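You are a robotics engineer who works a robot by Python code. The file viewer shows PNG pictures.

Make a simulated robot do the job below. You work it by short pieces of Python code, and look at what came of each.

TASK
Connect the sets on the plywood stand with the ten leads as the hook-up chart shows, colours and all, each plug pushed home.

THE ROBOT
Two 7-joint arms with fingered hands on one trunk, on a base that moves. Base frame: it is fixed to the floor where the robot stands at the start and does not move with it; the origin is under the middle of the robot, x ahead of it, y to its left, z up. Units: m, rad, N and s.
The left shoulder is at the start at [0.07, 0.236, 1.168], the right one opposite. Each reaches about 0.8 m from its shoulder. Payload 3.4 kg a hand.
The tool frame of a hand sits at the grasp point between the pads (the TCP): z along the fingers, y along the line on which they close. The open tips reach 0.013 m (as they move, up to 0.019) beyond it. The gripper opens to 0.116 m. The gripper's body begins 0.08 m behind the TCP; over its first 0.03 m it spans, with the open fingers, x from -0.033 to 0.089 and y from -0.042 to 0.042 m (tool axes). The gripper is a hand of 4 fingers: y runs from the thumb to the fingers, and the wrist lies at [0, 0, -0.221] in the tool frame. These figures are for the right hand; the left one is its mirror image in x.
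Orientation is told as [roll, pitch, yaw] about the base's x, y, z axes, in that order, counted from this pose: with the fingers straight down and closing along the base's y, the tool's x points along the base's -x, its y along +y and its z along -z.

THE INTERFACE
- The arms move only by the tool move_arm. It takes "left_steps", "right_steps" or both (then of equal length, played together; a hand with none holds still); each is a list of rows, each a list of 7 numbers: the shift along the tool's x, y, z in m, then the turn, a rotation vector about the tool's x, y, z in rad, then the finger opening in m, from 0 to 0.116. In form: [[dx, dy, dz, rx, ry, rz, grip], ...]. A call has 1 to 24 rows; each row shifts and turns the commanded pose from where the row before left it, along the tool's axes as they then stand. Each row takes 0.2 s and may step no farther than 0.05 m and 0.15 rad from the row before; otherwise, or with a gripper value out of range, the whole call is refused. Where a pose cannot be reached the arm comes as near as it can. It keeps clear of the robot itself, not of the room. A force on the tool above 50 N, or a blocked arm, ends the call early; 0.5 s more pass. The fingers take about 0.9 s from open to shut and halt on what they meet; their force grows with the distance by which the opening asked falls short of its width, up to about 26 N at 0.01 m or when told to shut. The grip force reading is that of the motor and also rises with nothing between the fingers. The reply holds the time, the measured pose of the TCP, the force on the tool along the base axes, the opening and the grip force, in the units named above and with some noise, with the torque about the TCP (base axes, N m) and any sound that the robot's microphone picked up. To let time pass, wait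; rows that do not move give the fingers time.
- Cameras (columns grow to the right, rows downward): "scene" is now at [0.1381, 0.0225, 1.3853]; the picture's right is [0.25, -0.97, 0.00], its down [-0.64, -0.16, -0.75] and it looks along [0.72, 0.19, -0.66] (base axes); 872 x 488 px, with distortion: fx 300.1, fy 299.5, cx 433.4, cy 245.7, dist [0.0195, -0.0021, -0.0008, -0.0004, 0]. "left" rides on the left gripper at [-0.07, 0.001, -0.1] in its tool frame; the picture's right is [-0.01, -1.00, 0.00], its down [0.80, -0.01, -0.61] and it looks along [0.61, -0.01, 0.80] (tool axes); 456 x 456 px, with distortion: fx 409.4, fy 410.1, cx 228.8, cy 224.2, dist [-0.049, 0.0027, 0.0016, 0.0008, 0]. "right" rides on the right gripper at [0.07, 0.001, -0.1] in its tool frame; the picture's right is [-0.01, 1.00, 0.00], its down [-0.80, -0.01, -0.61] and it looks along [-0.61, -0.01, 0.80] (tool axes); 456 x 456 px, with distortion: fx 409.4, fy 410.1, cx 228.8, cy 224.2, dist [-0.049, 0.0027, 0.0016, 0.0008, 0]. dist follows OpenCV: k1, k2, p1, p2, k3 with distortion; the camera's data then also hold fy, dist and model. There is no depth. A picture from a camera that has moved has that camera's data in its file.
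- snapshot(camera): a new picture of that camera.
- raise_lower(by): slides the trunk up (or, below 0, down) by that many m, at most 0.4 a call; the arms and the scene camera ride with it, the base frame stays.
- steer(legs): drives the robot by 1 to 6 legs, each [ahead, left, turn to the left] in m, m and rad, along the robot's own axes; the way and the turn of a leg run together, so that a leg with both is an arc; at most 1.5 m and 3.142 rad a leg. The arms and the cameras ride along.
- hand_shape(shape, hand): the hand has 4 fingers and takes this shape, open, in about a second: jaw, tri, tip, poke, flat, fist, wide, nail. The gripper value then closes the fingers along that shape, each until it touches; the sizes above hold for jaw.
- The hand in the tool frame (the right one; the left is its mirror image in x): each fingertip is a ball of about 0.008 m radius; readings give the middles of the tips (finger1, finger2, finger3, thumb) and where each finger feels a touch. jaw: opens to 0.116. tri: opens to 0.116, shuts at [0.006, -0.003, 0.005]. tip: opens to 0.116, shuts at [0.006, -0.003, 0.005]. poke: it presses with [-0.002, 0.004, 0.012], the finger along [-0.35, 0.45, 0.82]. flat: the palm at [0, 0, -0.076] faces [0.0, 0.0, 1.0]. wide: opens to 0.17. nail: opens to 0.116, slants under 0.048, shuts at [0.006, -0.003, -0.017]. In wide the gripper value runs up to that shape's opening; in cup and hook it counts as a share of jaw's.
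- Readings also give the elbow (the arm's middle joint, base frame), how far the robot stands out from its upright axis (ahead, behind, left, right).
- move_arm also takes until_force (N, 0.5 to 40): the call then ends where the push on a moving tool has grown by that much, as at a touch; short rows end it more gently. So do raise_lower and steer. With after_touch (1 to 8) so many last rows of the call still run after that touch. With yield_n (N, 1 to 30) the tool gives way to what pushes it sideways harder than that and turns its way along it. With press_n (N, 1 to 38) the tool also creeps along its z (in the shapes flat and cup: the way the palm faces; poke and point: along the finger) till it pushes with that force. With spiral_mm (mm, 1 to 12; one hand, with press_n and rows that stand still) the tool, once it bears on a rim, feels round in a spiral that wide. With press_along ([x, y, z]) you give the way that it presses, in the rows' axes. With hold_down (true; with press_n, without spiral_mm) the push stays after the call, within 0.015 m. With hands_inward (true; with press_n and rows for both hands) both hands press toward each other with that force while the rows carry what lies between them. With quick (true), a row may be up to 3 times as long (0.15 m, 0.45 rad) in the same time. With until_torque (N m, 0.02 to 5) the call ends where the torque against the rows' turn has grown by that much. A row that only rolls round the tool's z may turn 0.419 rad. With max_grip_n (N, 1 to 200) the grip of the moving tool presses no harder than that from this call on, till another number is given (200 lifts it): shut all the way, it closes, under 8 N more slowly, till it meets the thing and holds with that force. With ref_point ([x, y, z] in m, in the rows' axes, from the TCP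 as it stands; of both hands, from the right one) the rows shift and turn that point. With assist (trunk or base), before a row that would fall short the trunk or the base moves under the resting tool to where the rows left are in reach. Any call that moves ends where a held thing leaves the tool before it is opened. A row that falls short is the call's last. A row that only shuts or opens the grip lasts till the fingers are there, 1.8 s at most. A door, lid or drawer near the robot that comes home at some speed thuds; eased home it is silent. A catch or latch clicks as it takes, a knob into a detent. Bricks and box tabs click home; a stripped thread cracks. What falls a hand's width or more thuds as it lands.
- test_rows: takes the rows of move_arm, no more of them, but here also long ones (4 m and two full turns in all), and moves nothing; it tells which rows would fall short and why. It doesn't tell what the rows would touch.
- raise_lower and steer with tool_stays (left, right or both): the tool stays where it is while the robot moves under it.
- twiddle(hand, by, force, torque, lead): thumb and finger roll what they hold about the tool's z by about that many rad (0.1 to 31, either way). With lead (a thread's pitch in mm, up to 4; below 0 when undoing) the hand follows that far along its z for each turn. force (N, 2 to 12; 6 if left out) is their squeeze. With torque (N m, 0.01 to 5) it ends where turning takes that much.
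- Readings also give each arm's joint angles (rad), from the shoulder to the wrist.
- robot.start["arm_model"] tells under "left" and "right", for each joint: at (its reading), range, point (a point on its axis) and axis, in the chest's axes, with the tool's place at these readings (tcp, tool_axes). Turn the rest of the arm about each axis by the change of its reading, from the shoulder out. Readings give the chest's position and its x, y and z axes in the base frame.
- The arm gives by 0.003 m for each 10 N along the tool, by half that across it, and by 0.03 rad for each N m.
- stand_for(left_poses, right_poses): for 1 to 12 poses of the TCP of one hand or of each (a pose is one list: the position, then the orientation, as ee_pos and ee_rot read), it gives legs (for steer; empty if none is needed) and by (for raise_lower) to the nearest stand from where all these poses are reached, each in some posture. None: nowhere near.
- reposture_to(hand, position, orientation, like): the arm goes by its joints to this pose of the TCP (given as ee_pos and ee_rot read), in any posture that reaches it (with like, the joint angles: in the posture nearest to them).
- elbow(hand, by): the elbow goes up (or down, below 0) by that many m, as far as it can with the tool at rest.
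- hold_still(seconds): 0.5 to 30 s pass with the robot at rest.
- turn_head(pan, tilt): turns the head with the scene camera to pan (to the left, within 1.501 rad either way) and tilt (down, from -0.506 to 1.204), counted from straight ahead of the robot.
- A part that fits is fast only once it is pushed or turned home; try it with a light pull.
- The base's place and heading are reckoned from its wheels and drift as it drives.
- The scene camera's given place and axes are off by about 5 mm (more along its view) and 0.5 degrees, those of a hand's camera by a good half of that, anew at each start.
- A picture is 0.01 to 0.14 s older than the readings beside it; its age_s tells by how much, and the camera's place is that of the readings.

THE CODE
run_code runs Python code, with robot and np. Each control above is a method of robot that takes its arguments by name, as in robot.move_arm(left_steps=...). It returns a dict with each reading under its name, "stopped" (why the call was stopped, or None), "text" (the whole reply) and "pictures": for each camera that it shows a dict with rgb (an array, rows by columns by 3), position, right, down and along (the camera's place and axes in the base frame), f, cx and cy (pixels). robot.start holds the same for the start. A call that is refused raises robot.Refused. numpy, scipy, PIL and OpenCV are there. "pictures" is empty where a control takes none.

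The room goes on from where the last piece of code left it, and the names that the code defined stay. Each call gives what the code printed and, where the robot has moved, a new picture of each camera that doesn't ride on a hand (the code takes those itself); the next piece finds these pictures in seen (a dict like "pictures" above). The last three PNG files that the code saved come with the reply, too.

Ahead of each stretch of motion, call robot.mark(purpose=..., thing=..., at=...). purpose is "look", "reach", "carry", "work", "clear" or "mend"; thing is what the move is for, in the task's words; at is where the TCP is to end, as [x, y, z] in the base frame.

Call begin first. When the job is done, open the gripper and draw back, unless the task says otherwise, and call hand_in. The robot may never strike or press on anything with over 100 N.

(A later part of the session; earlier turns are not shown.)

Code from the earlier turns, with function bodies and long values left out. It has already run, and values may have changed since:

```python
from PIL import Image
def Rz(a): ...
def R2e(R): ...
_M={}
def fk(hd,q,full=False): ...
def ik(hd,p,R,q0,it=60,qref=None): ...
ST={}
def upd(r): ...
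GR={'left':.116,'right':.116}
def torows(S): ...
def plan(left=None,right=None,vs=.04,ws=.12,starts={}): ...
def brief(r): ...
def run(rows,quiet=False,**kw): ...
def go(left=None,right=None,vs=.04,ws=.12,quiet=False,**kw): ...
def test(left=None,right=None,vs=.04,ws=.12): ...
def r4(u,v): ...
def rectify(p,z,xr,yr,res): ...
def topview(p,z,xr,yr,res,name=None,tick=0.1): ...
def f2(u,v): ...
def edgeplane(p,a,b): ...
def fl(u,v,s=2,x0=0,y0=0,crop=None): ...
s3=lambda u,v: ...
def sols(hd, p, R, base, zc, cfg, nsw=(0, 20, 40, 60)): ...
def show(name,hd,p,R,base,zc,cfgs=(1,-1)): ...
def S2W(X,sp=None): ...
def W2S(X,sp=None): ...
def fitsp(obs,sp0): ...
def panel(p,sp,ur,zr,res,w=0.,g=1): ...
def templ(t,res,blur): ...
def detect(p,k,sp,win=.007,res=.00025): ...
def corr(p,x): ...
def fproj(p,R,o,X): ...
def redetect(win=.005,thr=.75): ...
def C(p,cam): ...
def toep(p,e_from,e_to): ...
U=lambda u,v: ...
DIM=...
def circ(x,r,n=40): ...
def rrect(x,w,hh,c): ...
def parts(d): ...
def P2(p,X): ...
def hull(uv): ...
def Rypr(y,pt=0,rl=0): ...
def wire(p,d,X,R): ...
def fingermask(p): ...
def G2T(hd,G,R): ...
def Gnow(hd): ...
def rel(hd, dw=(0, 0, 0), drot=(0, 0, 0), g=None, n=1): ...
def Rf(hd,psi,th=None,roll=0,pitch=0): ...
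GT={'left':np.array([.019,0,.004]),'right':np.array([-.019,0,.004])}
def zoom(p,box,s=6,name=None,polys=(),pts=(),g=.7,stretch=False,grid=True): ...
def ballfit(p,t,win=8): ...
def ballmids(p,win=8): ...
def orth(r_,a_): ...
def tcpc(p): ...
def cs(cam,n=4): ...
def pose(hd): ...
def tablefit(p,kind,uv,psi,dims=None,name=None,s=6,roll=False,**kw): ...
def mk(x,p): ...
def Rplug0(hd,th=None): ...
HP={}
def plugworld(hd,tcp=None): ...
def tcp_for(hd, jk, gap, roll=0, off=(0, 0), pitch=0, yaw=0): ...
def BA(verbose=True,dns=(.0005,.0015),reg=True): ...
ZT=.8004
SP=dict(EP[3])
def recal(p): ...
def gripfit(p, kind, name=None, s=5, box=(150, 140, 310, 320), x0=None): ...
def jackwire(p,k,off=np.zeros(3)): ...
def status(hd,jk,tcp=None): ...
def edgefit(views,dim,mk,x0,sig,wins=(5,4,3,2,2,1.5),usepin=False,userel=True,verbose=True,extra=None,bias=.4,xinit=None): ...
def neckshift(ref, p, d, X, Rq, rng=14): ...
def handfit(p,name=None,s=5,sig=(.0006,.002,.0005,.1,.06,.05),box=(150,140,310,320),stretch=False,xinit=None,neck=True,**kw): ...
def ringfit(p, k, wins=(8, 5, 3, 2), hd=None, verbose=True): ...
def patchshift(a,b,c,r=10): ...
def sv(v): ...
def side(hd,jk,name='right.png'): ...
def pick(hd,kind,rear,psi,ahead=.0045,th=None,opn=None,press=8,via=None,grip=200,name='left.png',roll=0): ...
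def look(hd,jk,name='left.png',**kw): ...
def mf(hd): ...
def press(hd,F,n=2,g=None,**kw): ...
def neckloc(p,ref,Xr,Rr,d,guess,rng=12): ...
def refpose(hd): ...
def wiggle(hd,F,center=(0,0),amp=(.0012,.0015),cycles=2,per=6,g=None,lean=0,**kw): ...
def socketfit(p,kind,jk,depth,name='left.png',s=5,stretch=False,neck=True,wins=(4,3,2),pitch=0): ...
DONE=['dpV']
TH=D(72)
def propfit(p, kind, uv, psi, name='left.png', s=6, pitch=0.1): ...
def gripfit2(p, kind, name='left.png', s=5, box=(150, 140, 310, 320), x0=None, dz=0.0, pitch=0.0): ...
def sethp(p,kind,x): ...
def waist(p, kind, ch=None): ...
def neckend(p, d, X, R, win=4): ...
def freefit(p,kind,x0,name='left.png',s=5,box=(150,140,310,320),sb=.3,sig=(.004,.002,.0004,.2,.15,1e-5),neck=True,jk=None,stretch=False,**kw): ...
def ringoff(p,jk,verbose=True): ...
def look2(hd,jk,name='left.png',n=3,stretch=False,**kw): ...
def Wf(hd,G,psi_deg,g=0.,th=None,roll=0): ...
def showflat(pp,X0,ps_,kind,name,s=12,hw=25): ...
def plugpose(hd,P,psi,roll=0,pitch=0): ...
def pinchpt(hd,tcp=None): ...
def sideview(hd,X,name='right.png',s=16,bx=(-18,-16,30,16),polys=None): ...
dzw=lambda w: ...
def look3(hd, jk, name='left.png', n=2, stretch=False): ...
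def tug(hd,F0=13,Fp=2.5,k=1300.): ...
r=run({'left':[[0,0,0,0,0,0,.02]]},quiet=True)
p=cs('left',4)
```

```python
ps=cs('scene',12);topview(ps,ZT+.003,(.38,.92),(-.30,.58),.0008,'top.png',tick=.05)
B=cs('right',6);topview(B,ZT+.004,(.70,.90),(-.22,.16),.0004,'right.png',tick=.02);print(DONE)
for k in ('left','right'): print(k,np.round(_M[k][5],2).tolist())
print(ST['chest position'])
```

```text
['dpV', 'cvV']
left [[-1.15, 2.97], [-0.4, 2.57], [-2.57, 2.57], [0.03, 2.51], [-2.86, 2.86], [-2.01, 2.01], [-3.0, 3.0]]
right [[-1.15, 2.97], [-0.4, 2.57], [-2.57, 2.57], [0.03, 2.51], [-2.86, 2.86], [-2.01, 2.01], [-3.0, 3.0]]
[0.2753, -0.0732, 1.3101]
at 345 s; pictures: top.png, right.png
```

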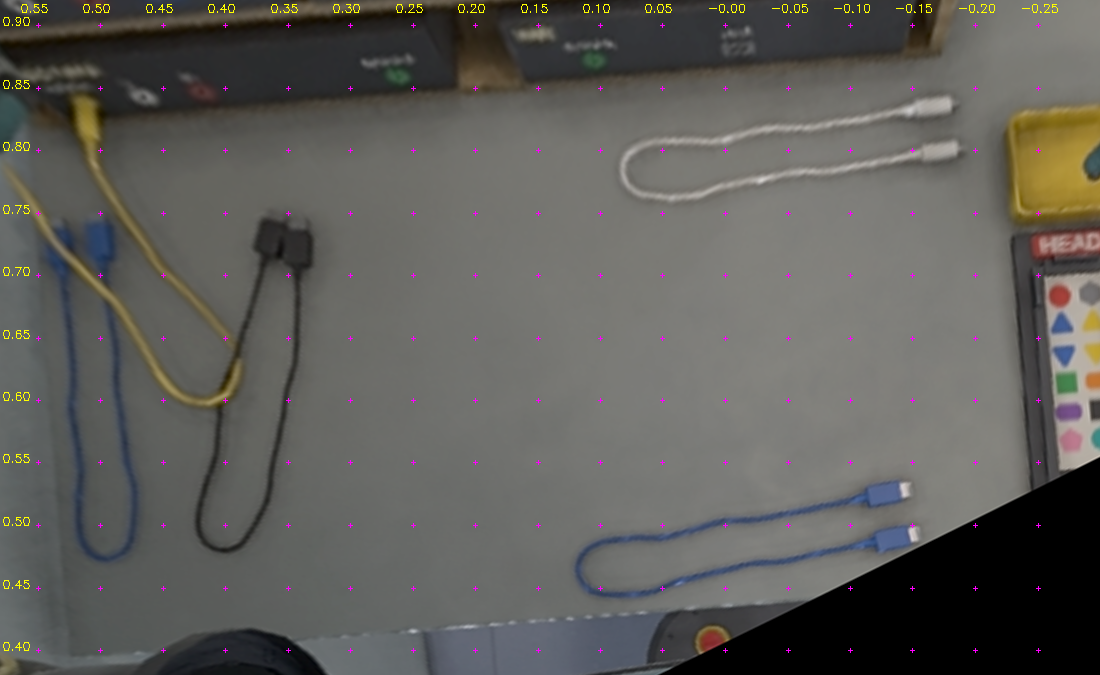

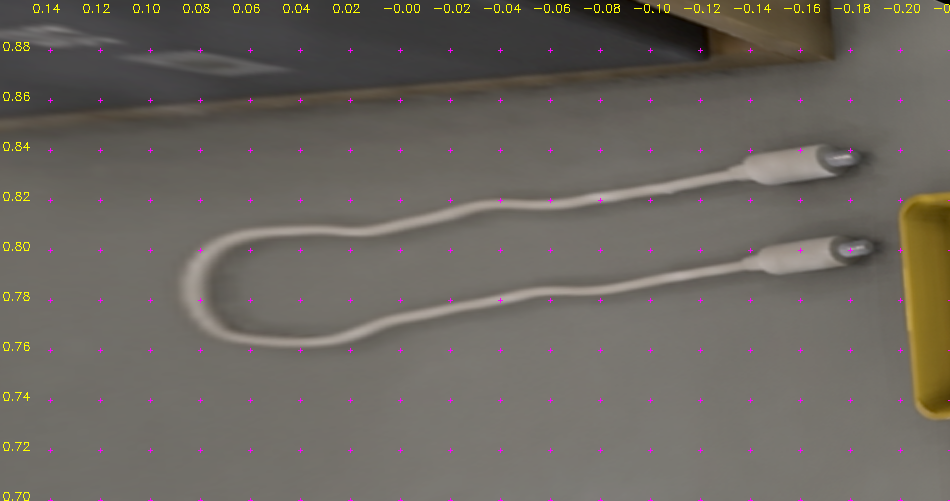

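```python
rear,psi=tablefit(B,'rca',P2(B,np.array([.7955,-.146,ZT+.006]))[0],np.radians(-83),name='right.png')
rear2,psi2=tablefit(B,'rca',P2(B,np.array([.8325,-.140,ZT+.006]))[0],np.radians(-81))
G=Gnow('left');print(G)
Gp=rear+Rz(psi)@[-.02,0,.03];pd=np.degrees(psi)
W=[Wf('left',G+sv([-.035,0,.03]),5,.02),Wf('left',[.71,.40,.99],-5,.02),Wf('left',[.72,.15,.94],-40,.02),Wf('left',[.775,-.06,.87],-75,.02),Wf('left',Gp,pd,.02),Wf('left',rear+[0,-.004,.002],pd,.02)]
t=test(left=W)
def qpath(hd,W,q0=None,n=40,dz=0):
    rows,SS=plan(**{hd:W});q=np.array(ST[hd+'_joint angles'] if q0 is None else q0);c=np.array(ST['chest position'])+[0,0,dz];A=np.array(ST['chest axes']).T
    for i,(p_,R_,g) in enumerate(SS[hd]):
        q,e=ik(hd,A.T@(p_-c),A.T@R_,q)
        if i%4==0 or i==len(SS[hd])-1: print(np.round(p_,2),np.round(q,2),'%.4f'%e,np.round(c+A@fk(hd,q,True)[2][3],2))
qpath('left',W)
```

```text
edges 64 med 0.23 outl 0.05 bias -0.26; rca rear [ 0.7961 -0.1527  0.8065] psi -81.6
edges 61 med 0.20 outl 0.02 bias -0.11; rca rear [ 0.8318 -0.1478  0.8065] psi -81.6
[0.7899 0.4952 0.9364]
20 rows: left hand would fall short: row 19, 20 (row 19: the arm is stretched; short by 0.008 m and 0.0 rad; the last pose is in reach with the trunk moved by -0.15 m; with assist the robot looks for a place from which the rows are in reach)
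left fingertips at the last pose, as now bent (base frame): [[0.816, -0.165, 0.846], [0.815, -0.153, 0.81], [0.779, -0.159, 0.809], [0.781, -0.171, 0.845]]
[0.79 0.49 0.96] [ 0.31  1.38 -1.12  1.35 -1.5  -0.53 -1.69] 0.0000 [0.38 0.43 1.24]
[0.71 0.41 1.01] [ 0.2   1.76 -1.21  1.88 -1.46 -0.71 -1.71] 0.0000 [0.34 0.44 1.34]
[0.72 0.26 0.99] [ 0.2   1.59 -1.15  1.99 -1.72 -0.55 -1.8 ] 0.0000 [0.35 0.44 1.29]
[0.73 0.1  0.95] [ 0.45  1.21 -1.28  1.84 -2.38 -0.3  -1.42] 0.0001 [0.4  0.41 1.2 ]
[ 0.77 -0.04  0.9 ] [ 0.96  0.63 -1.82  1.25 -2.84 -0.54 -0.89] 0.0001 [0.53 0.3  1.17]
[ 0.8  -0.16  0.83] [ 0.85 -0.16 -2.25  0.12 -2.59 -1.01 -0.73] 0.0328 [0.53 0.1  1.12]
at 345 s; pictures: scene, right.png
```

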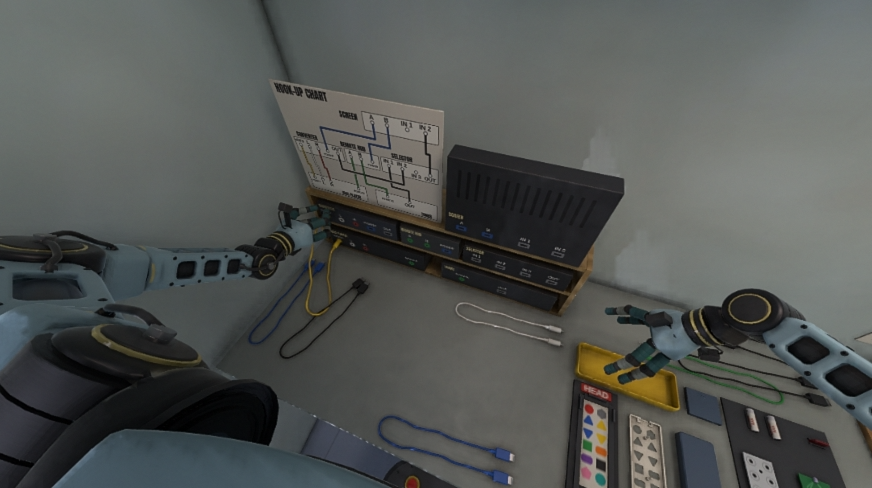

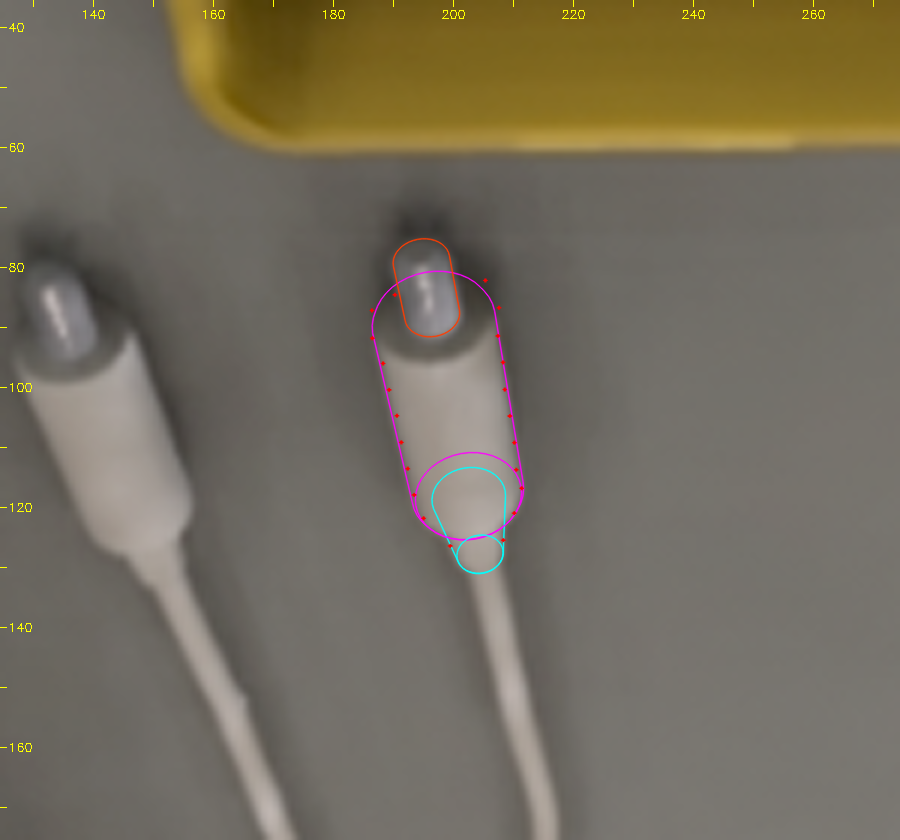

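```python
robot.mark(purpose='reach',thing='white lead, first plug',at=W[-1][0].tolist())
r=go(left=[Wf('left',G+sv([-.03,0,.035]),5,.02),Wf('left',[.725,.42,1.01],-3,.02),Wf('left',[.72,.22,1.02],-30,.02)],vs=.04,quiet=True)
r=upd(robot.raise_lower(by=-.09,tool_stays='right'));brief(r);print(r['chest position'])
W2=[Wf('left',[.76,.02,.89],-65,.02),Wf('left',Gp,pd,.02),Wf('left',rear+[0,-.004,.002],pd,.02)]
t=test(left=W2)
```

```text
t=349.7 stopped=None
 l p=[0.7206, 0.2208, 0.9509] e=[0.001, -1.255, -0.523] F=[-0.6, 0.2, 0.3] gap=0.0205 gf=0.0 elb=[0.3509, 0.4375, 1.2349] q=[0.25, 1.7, -1.08, 2.16, -1.67, -0.45, -1.82]
 r p=[0.7892, -0.2623, 0.9206] e=[0.004, -0.522, 1.655] F=[-0.4, 0.5, -0.1] gap=0.1159 gf=0.1 elb=[0.5274, -0.507, 1.1687] q=[1.25, 0.91, -1.44, 1.46, 1.89, -1.22, -2.8]
[0.2753, -0.0737, 1.2197]
12 rows: every row is in reach
left fingertips at the last pose, as now bent (base frame): [[0.814, -0.164, 0.846], [0.813, -0.152, 0.81], [0.777, -0.157, 0.81], [0.779, -0.17, 0.846]]
at 350 s; pictures: scene
```

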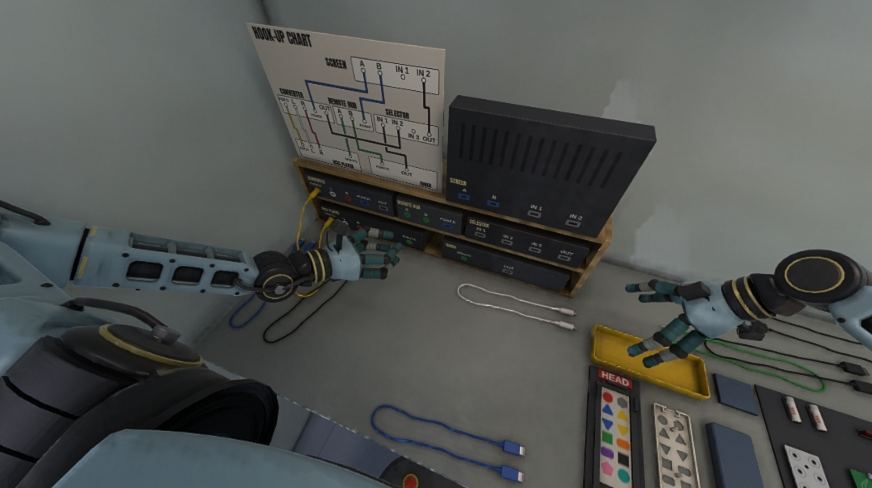

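```python
Gp=rear+Rz(psi)@[-.008,0,.024]
r=go(left=[W2[0],Wf('left',Gp,pd,.02)],vs=.035)
p=cs('left',4);print(Gnow('left'));rear,psi=tablefit(p,'rca',P2(p,rear)[0],psi,name='left.png',usepin=True)
```

```text
t=353.7 stopped=None
 l p=[0.7955, -0.1456, 0.851] e=[0.009, -1.26, -1.434] F=[-0.1, 0.1, 0.0] gap=0.0205 gf=0.1 elb=[0.5901, 0.2163, 1.1183] q=[1.25, 0.28, -2.15, 1.06, -2.57, -0.64, -0.84]
 r p=[0.7885, -0.2643, 0.9208] e=[0.003, -0.524, 1.656] F=[-0.2, 0.5, 0.4] gap=0.1159 gf=0.1 elb=[0.5274, -0.5049, 1.1645] q=[1.25, 0.91, -1.44, 1.46, 1.89, -1.21, -2.8]
  >> left joints allow a turn about the tool's z of: [2.269, -4.014]
[ 0.795  -0.1449  0.8319]
edges 145 med 0.19 outl 0.02 bias -0.20; rca rear [ 0.7948 -0.1554  0.8065] psi -81.7
at 354 s; pictures: scene, left.png
```

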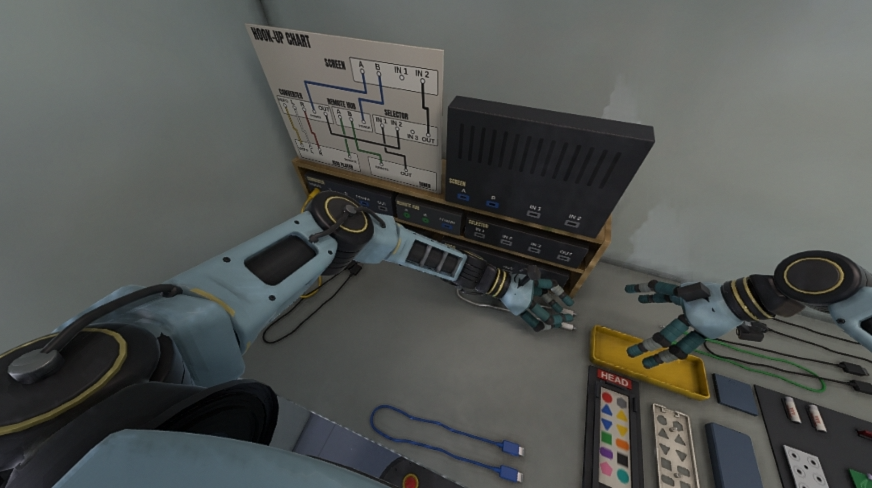

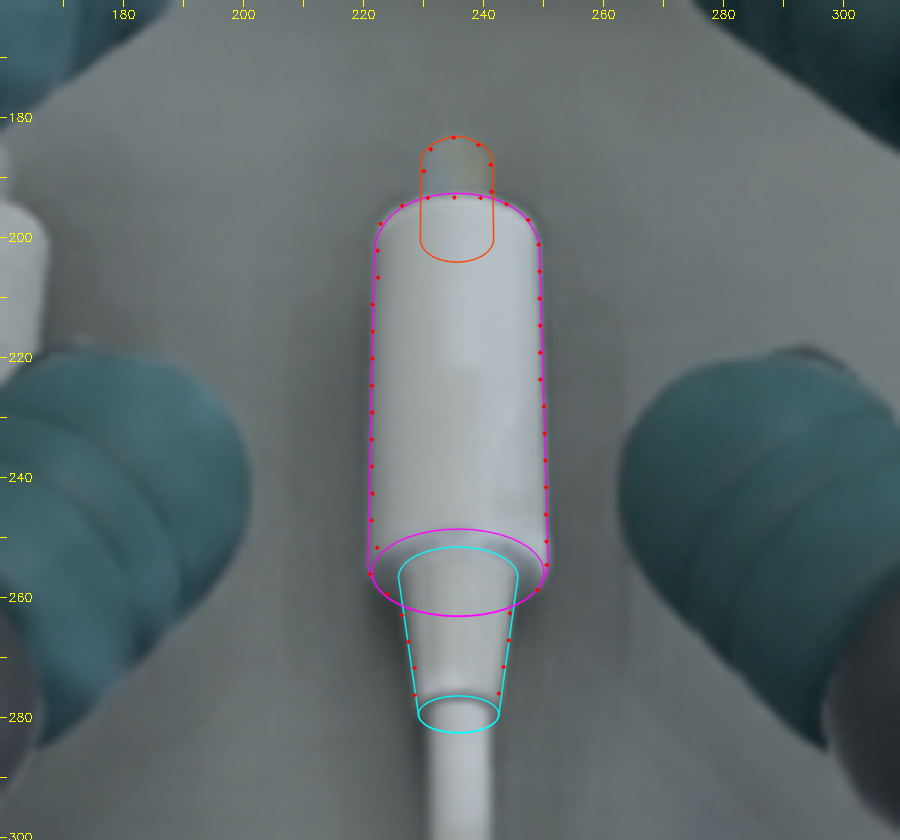

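```python
def pick2(hd,kind,rear,psi,ahead=.0035,opn=None,grip=5,th=None,lat=-.0008,press_=3,name='left.png',dz=-.0015,stretch=False):
    d=DIM[kind];w=2*d.get('R',d.get('W'));opn=opn or w+.007
    Rp=Rf(hd,psi,th);G=rear+Rz(psi)@[ahead,lat,0];G[2]=ZT+.0078
    robot.mark(purpose='reach',thing=THING,at=G2T(hd,G,Rp).tolist())
    r=go(**{hd:[(G2T(hd,G+Rz(psi)@[-.002,0,.009],Rp),Rp,opn),(G2T(hd,G,Rp),Rp,opn)]},vs=.007,ws=.06,until_force=5,quiet=True)
    e=G-Gnow(hd);e[2]=0;print('off',np.round(Rz(-psi)@e*1e3,1),end=' ')
    dn=(pose(hd)[1].T@[0,0,-1.]).tolist()
    r=run({hd:rel(hd,e if np.linalg.norm(e)>.001 else e*0,g=opn)+[[0,0,0,0,0,0,0.]]*2},press_n=press_,press_along=dn,max_grip_n=grip,quiet=True)
    p=cs(hd,3);print('G',Gnow(hd),r[hd+'_wrist_force'],r[hd+'_touch'],r[hd+'_fingertips'],r['t'])
    if kind=='rca': print('waist %.1f'%waist(p,'rca')[0])
    x=freefit(p,kind,[ahead,0,ZT+d.get('R',d.get('H'))-G[2],0,(TH if th is None else th)*0+(0 if th is None else TH-th)*0,0],sig=(.004,.002,.0003,.1,.01),name=name,stretch=stretch,usepin=True);sethp(p,kind,x);return p
THING='white lead, first plug'
p=pick2('left','rca',rear,psi)
B=cs('right',6);c=P2(B,Gnow('left'))[0];im=zoom(B,(c[0]-60,c[1]-45,c[0]+60,c[1]+35),7,None,grid=False);Image.fromarray(np.ascontiguousarray(im[::-1,::-1])).save('right.png')
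```

```text
off [1.4 1.  0. ] G [ 0.7951 -0.1606  0.8072] [-0.3, 0.4, 3.7] [None, [0.0201, 0.0063, 0.0061], [0.0218, -0.0085, 0.008], None] [[-0.0184, 0.0082, 0.0052], [0.0188, 0.0118, 0.0038], [0.0194, -0.0122, 0.0057], [-0.0193, -0.0045, 0.0047]] 357.5
waist 27.2
neck -0.125 0.121; edges 117 med 0.20 outl 0.06 bias -0.00; left rca ahead,left,dz mm [ 3.04  0.13 -1.75] ypr [-0.4  0.   0. ]
at 358 s; pictures: scene, left.png, right.png
```

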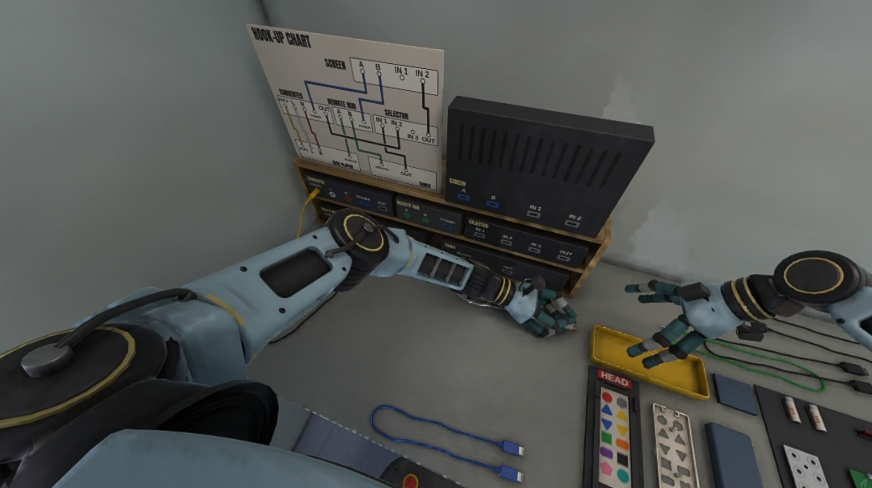

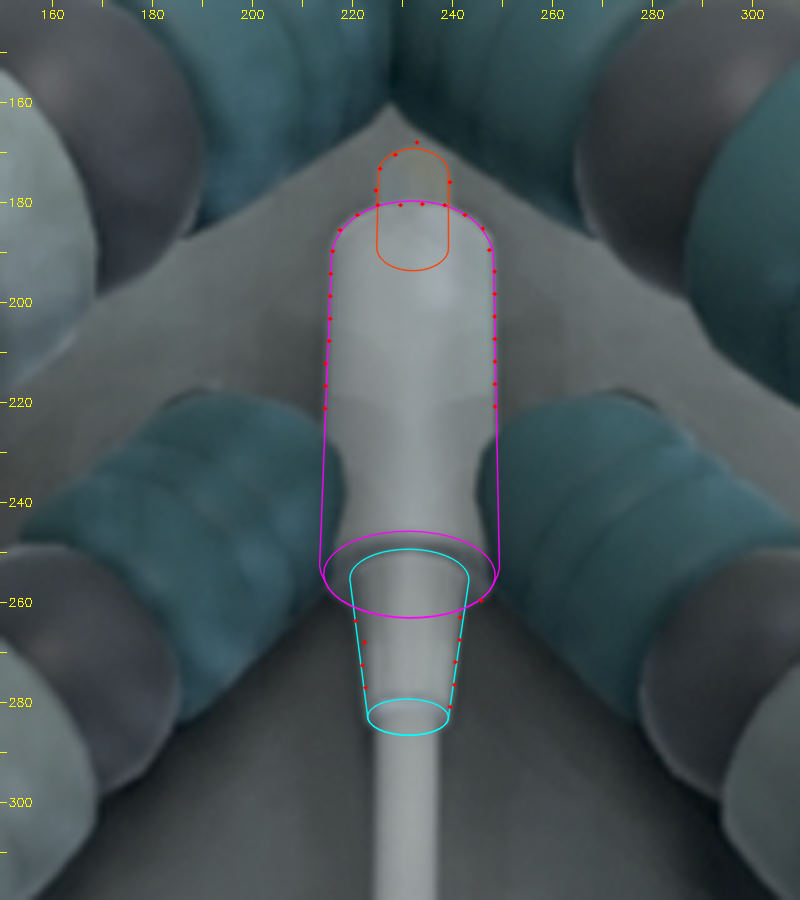

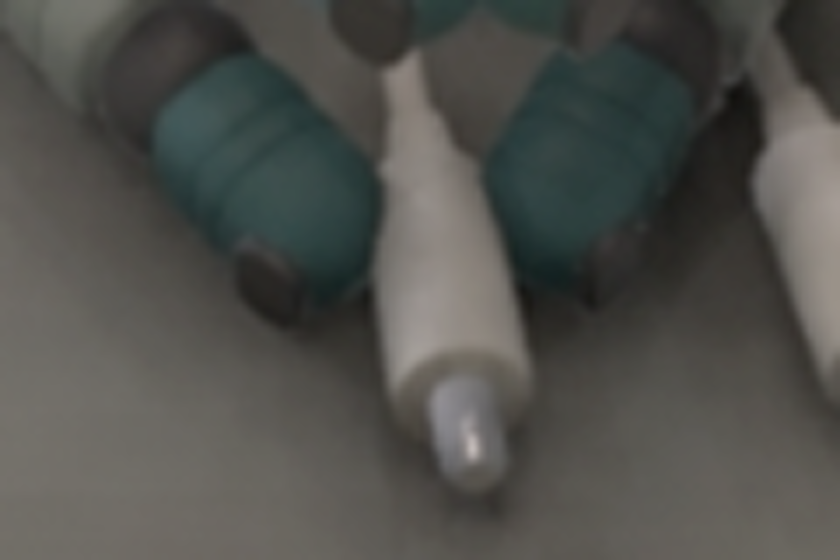

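```python
Xa,pa=tablefit(ps,'hdmi',P2(ps,np.array([.706,.339,ZT+.005]))[0],0.,wins=(2,1.5,1))
PA=Xa+Rz(pa)@[.014,-.007,0];PA[2]=ZT+.017;psa=pa;ro=np.radians(11)
G=Gnow('left');b=plugpose('left',PA+[0,0,.012],psa,ro)
W=[Wf('left',G+[-.003,.012,.03],pd),Wf('left',[.745,-.03,.86],-68),Wf('left',[.69,.13,.865],-35),Wf('left',[.695,.28,.85],-6,roll=6),(*b,0.)]
robot.mark(purpose='carry',thing='white lead, first plug (seating it in the fingers)',at=b[0].tolist())
t=test(left=W)
r=go(left=W,vs=.03,ws=.1)
p=cs('left',4);print(waist(p,'rca'));x=freefit(p,'rca',HP['left']['f'],sig=(.002,.002,.0003,.1,.1),name=None);sethp(p,'rca',x)
showflat(p,Xa,pa,'hdmi','left.png',5,90);
```

```text
edges 23 med 0.23 outl 0.00 bias -0.23; hdmi rear [0.7064 0.3407 0.8056] psi -0.9
16 rows: every row is in reach
left fingertips at the last pose, as now bent (base frame): [[0.732, 0.336, 0.867], [0.721, 0.347, 0.832], [0.721, 0.324, 0.827], [0.732, 0.325, 0.865]]
t=363.0 stopped=None
 l p=[0.7205, 0.331, 0.848] e=[0.569, -1.207, -0.549] F=[0.2, -0.4, -0.4] gap=0.0000 gf=5.2 elb=[0.3632, 0.4303, 1.1567] q=[0.2, 1.43, -1.25, 1.9, -1.1, -0.87, -2.44]
 r p=[0.789, -0.2618, 0.9215] e=[0.004, -0.523, 1.656] F=[-0.2, 0.4, 0.2] gap=0.1159 gf=0.0 elb=[0.5302, -0.5056, 1.1656] q=[1.25, 0.91, -1.44, 1.45, 1.89, -1.22, -2.8]
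  >> left_touch: [-, [0.019, 0.0067, 0.0049], [0.0207, -0.0063, 0.0049], -] | left joints allow a turn about the tool's z of: [0.524, -5.411]
(np.float64(24.441797892252623), np.float64(232.24991099039713))
neck 0.25 0.123; edges 94 med 0.30 outl 0.03 bias -0.21; left rca ahead,left,dz mm [ 3.99 -0.05 -1.81] ypr [-0.5  3.3  0. ]
at 364 s; pictures: scene, left.png
```

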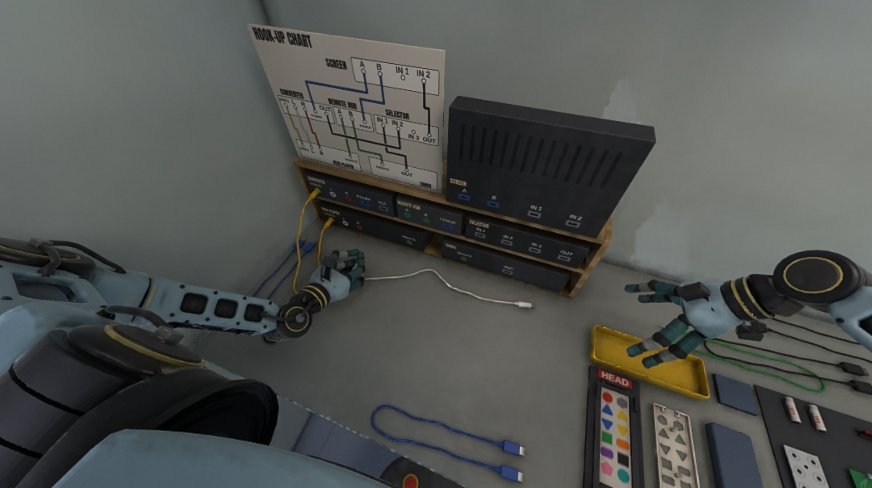

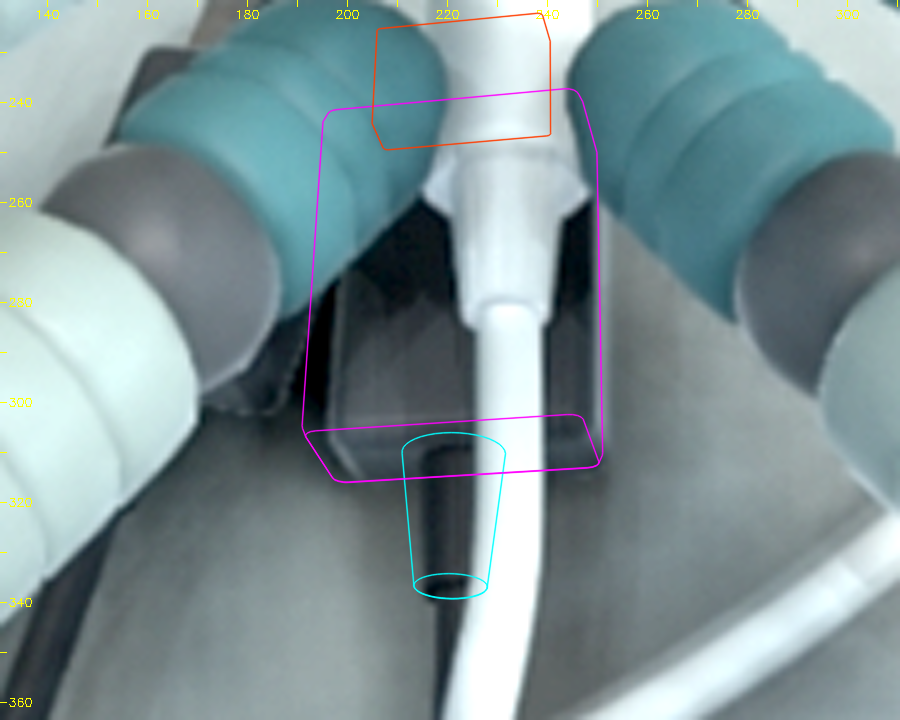

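```python
def seat(hd,PA,F=4,n=4):
    e=PA-pinchpt(hd);print('to go',np.round(e*1e3,1),end=' ')
    r=run({hd:rel(hd,e*[1,1,.5])+rel(hd,e*[0,0,.5],n=2)},quiet=True);print('left',np.round((PA-pinchpt(hd))*1e3,1),r[hd+'_wrist_force'])
    dn=(pose(hd)[1].T@[0,0,-1.]).tolist()
    r=run({hd:[[0,0,0,0,0,0,0.]]*n},press_n=F,press_along=dn,max_grip_n=2,quiet=True)
    p=cs(hd,2);print('G',Gnow(hd),r[hd+'_wrist_force'],r[hd+'_touch'],r[hd+'_gripper_force'],'waist %.1f'%waist(p,'rca')[0],r['t'])
    zoom(p,(150,150,330,340),4.5,'left.png');return p
PA=PA+Rz(pa)@[0,-.0017,0];p=seat('left',PA)
```

```text
to go [ 0.7 -1.1 -9.3] left [-0.2  0.4 -1.5] [-0.3, 0.8, 1.4]
G [0.7203 0.3316 0.8187] [-1.2, -0.7, 2.5] [None, [0.0196, 0.006, 0.0049], [0.0199, -0.0046, 0.0044], None] 1.6 waist 25.5 367.4
at 367 s; pictures: scene, left.png
```

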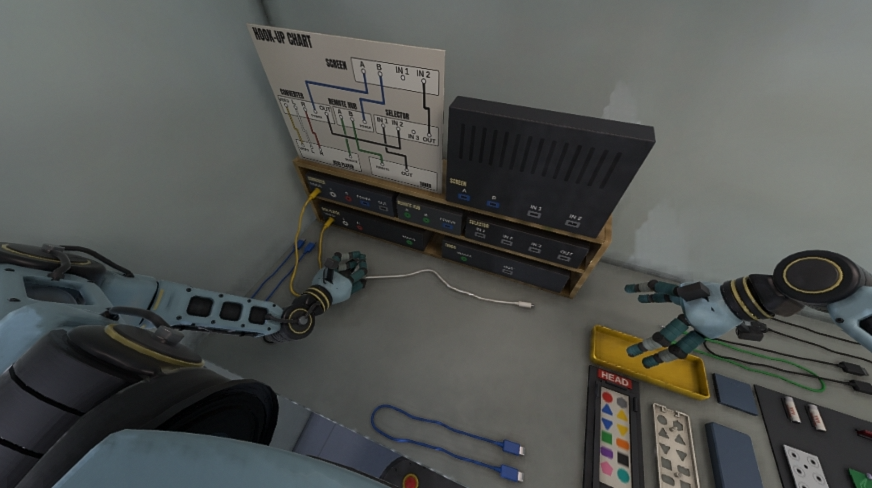

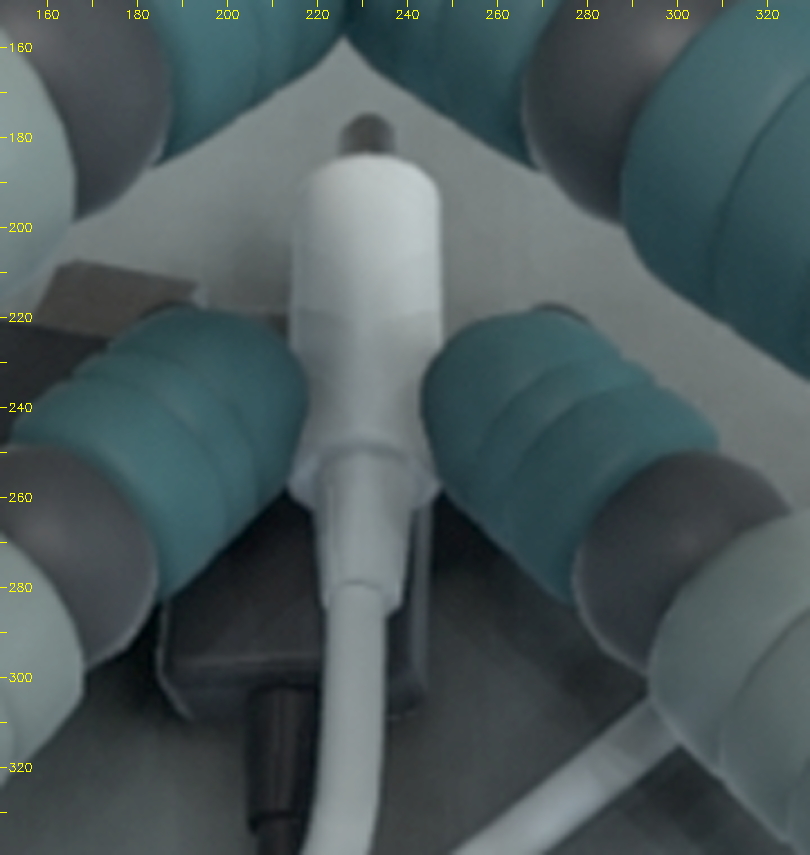

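```python
dn=(pose('left')[1].T@[0,0,-1.]).tolist()
r=run({'left':[[0,0,0,0,0,0,0.]]*5},press_n=5,press_along=dn,quiet=True)
p=cs('left',2);print('G',Gnow('left'),r['left_wrist_force'],r['left_wrist_torque'],r['left_touch'],r['left_gripper_force'],'waist %.1f'%waist(p,'rca')[0],r['t'])
zoom(p,(150,150,330,340),4.5,'left.png')
B=cs('right',8);c=P2(B,PA)[0]
im=zoom(B,(c[0]-30,c[1]-18,c[0]+110,c[1]+25),9,None,grid=False);Image.fromarray(np.ascontiguousarray(im[::-1,::-1])).save('right.png')
```

```text
G [0.7219 0.3316 0.8191] [-0.7, -1.5, 4.1] [0.01, 0.0, -0.02] [None, [0.019, 0.0056, 0.0051], [0.0205, -0.0047, 0.005], None] 2.2 waist 25.9 368.8
at 369 s; pictures: scene, left.png, right.png
```

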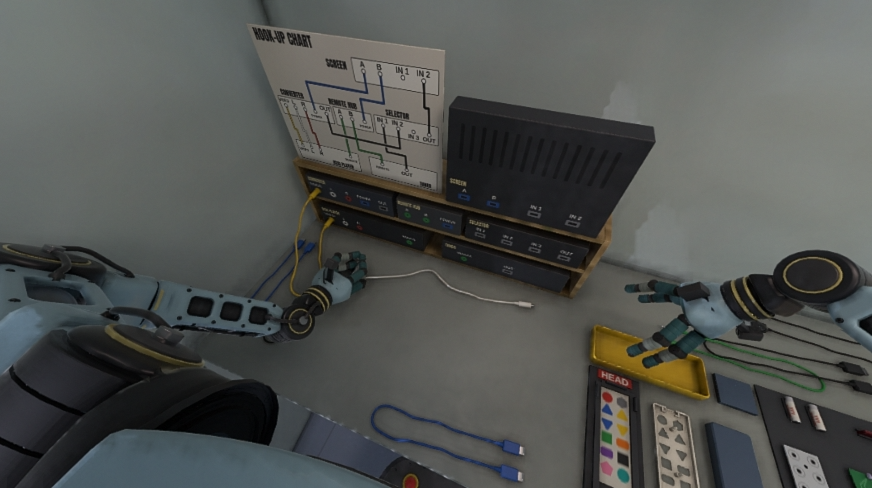

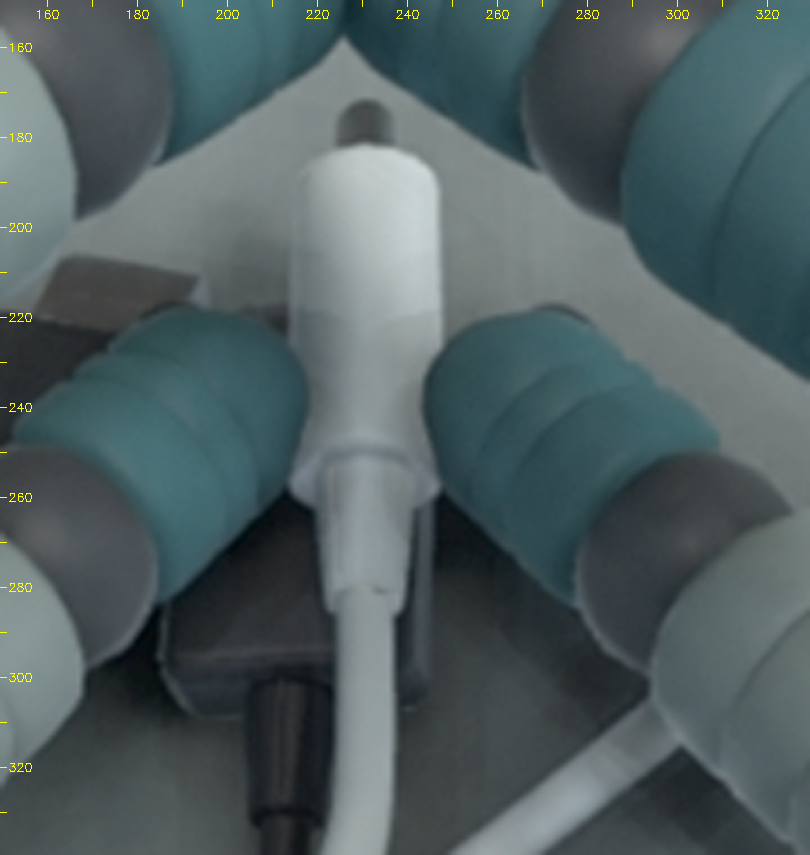

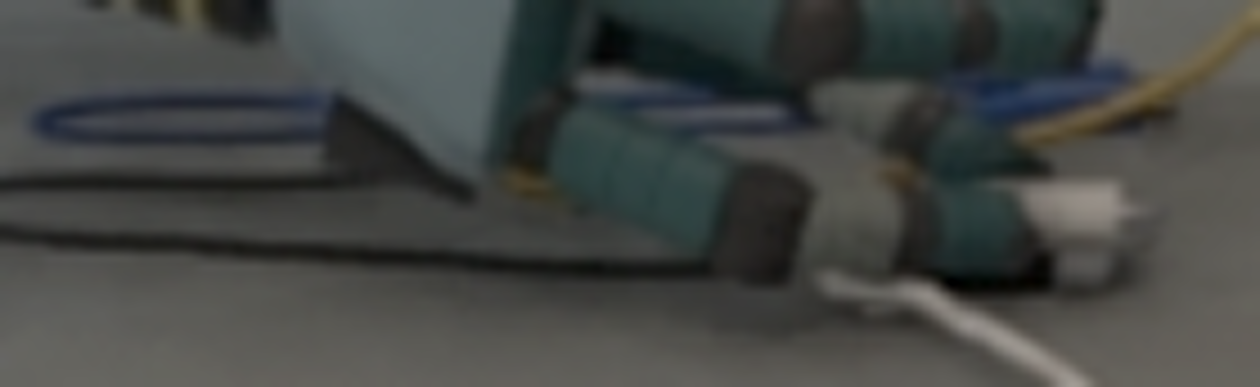

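```python
r=run({'left':[[0,0,0,0,0,0,0.0095]]*3},press_n=3,press_along=dn,quiet=True)
p=cs('left',2);print('G',Gnow('left'),r['left_wrist_force'],r['left_wrist_torque'],r['left_touch'],r['left_gripper_force'],r['left_fingertips'][1:3],'waist %.1f'%waist(p,'rca')[0],r['t'])
zoom(p,(150,150,330,340),4.5,'left.png');
```

```text
G [0.7215 0.3311 0.8152] [0.0, 0.2, -0.5] [0.03, 0.06, 0.04] [None, [0.0173, 0.0062, 0.0045], [0.0182, -0.0059, 0.004], None] 0.1 [[0.0191, 0.0126, 0.0051], [0.0189, -0.0131, 0.0035]] waist 35.5 370.3
at 370 s; pictures: scene, left.png
```

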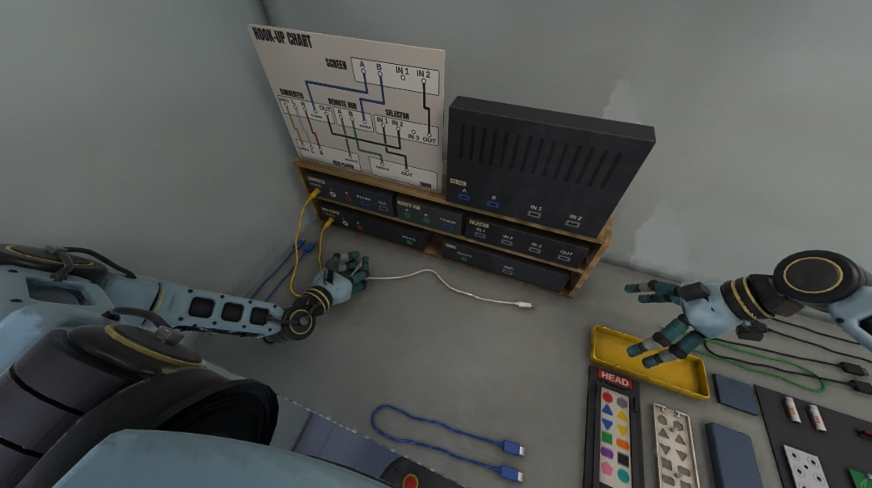

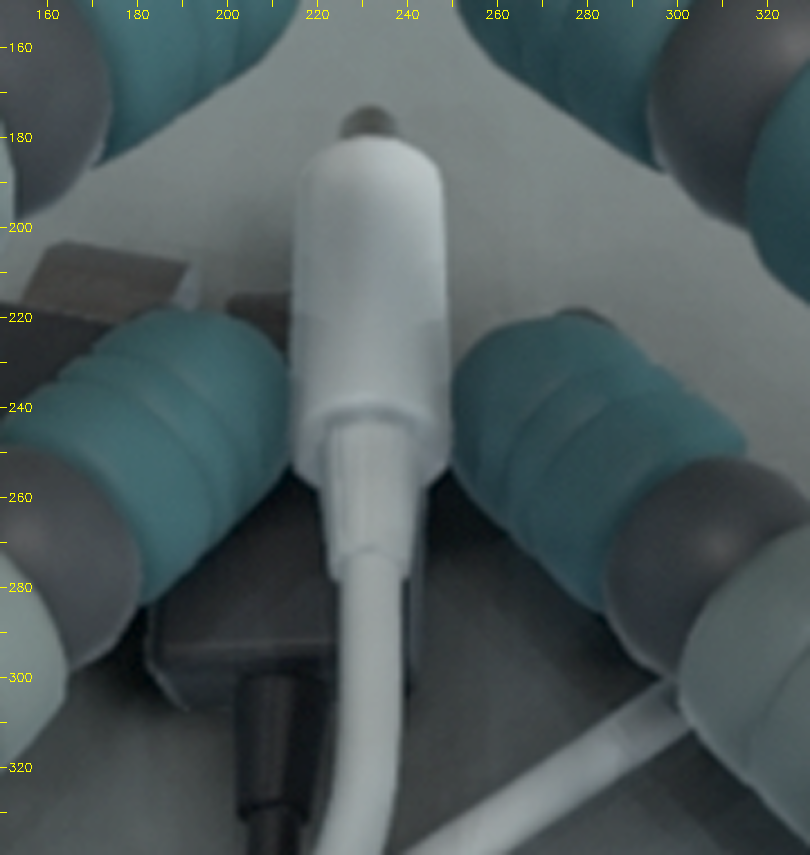

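```python
p=cs('left',6)
x=freefit(p,'rca',[.004,0,.002,0,.14],sig=(.003,.002,.003,.1,.15),sb=.05,usepin=True)
print(pinchpt('left'),np.degrees(R2e(p['tcp'][1])))
B=cs('right',8);c=P2(B,PA)[0]
im=zoom(B,(c[0]-30,c[1]-18,c[0]+60,c[1]+25),12,None,grid=False);Image.fromarray(np.ascontiguousarray(im[::-1,::-1])).save('right.png')
```

```text
neck 0.5 -0.037; edges 111 med 0.19 outl 0.06 bias -0.00; left rca ahead,left,dz mm [4.88 0.1  3.52] ypr [-0.   9.8  0. ]
[0.7215 0.3314 0.8134] [ 32.4861 -69.2156 -31.3676]
at 370 s; pictures: left.png, right.png
```

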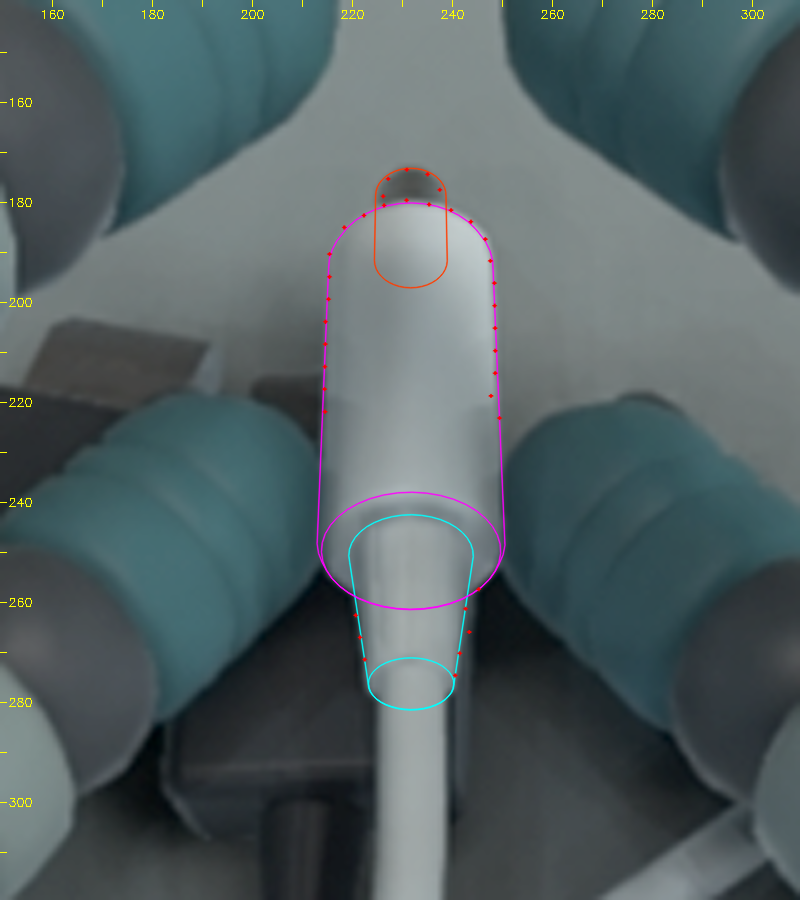

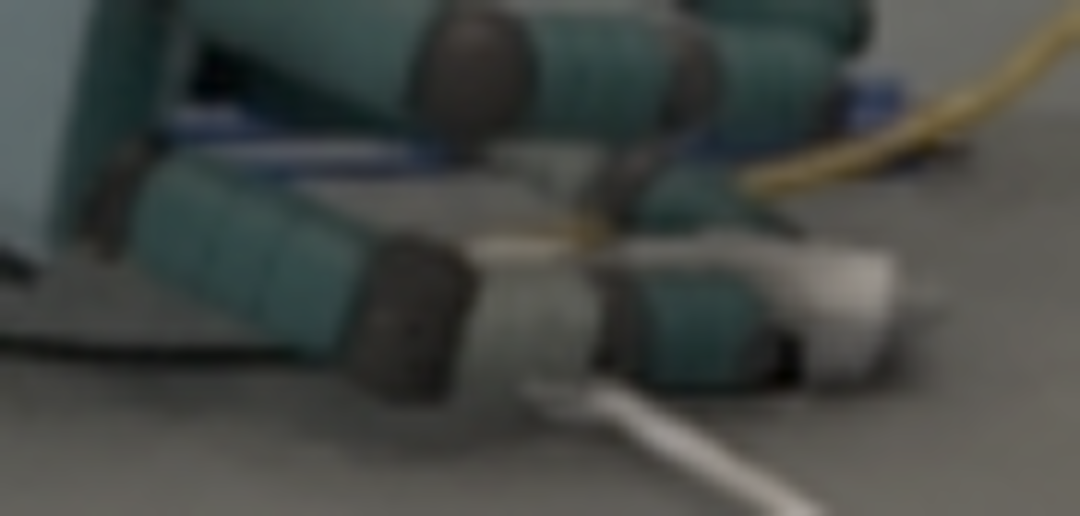

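```python
z0=Gnow('left')[2]
r=run({'left':[[0,0,0,0,0,0,.0127]]+rel('left',(0,0,.0036),g=.0127,n=2)},quiet=True)
p=cs('left',4);print('rose',(Gnow('left')[2]-z0)*1e3,r['left_touch'])
x=freefit(p,'rca',[.0048,0,.0005,0,.17],sig=(.003,.002,.003,.1,.15),sb=.05,usepin=True)
```

```text
Traceback (most recent call last):
  File "code144", line 3, in <module>
    p=cs('left',4);print('rose',(Gnow('left')[2]-z0)*1e3,r['left_touch'])
                                                         ~^^^^^^^^^^^^^^
KeyError: 'left_touch'
at 372 s; pictures: scene
```

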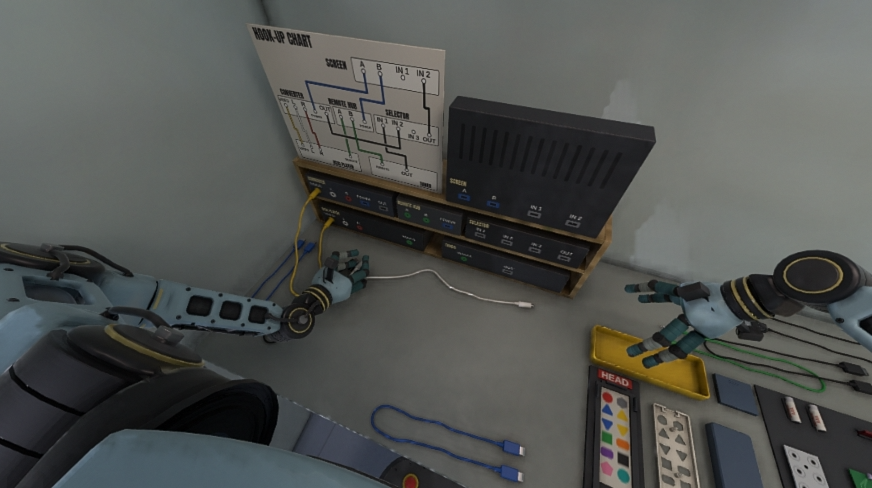

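```python
p=cs('left',4);print('rose',(Gnow('left')[2]-z0)*1e3)
x=freefit(p,'rca',[.0048,0,.0005,0,.17],sig=(.003,.002,.003,.1,.15),sb=.05,usepin=True)
```

```text
rose 4.204208646476748
neck 1.0 -0.086; edges 111 med 0.24 outl 0.06 bias -0.00; left rca ahead,left,dz mm [ 6.42 -0.38  0.18] ypr [-3.9 10.9 -0. ]
at 372 s; pictures: left.png
```

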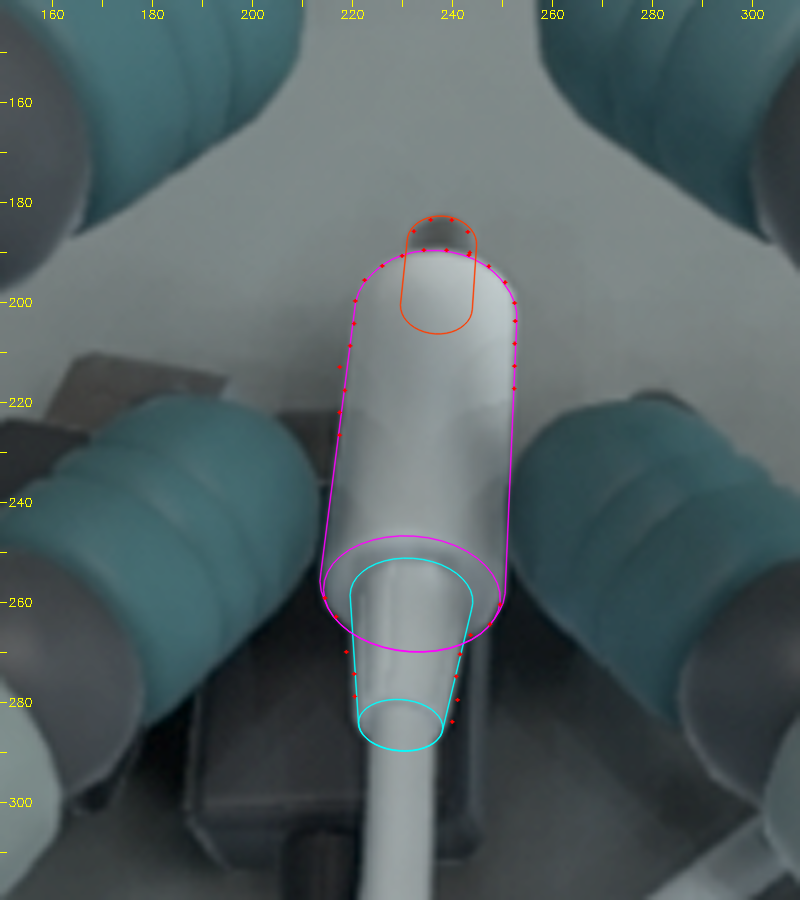

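```python
o,R=pose('left');Q=Rplug0('left');Rn=R@Q@Rz(np.radians(-3.4))@Q.T;G=o+R@GT['left']+R@Q@[-.001,0,0]
rows,_=plan(left=[(G2T('left',G,Rn),Rn,.0127)],ws=.04)
r=run({'left':rows['left']+[[0,0,0,0,0,0,0.]]*2},max_grip_n=10,quiet=True)
p=cs('left',4);print(r.get('left_touch'),r['left_fingertips'][1:3],'waist %.1f'%waist(p,'rca')[0])
x=freefit(p,'rca',[.0055,0,.0002,0,.19],sig=(.003,.002,.003,.1,.15),sb=.05,usepin=True)
```

```text
[None, [0.02, 0.0063, 0.0051], [0.0191, -0.0059, 0.0048], None] [[0.0192, 0.0118, 0.0052], [0.0191, -0.0109, 0.0042]] waist 24.2
neck 2.875 0.034; edges 103 med 0.23 outl 0.12 bias -0.01; left rca ahead,left,dz mm [ 4.86 -0.07 -0.22] ypr [ 0.9  8.7 -0. ]
at 374 s; pictures: scene, left.png
```

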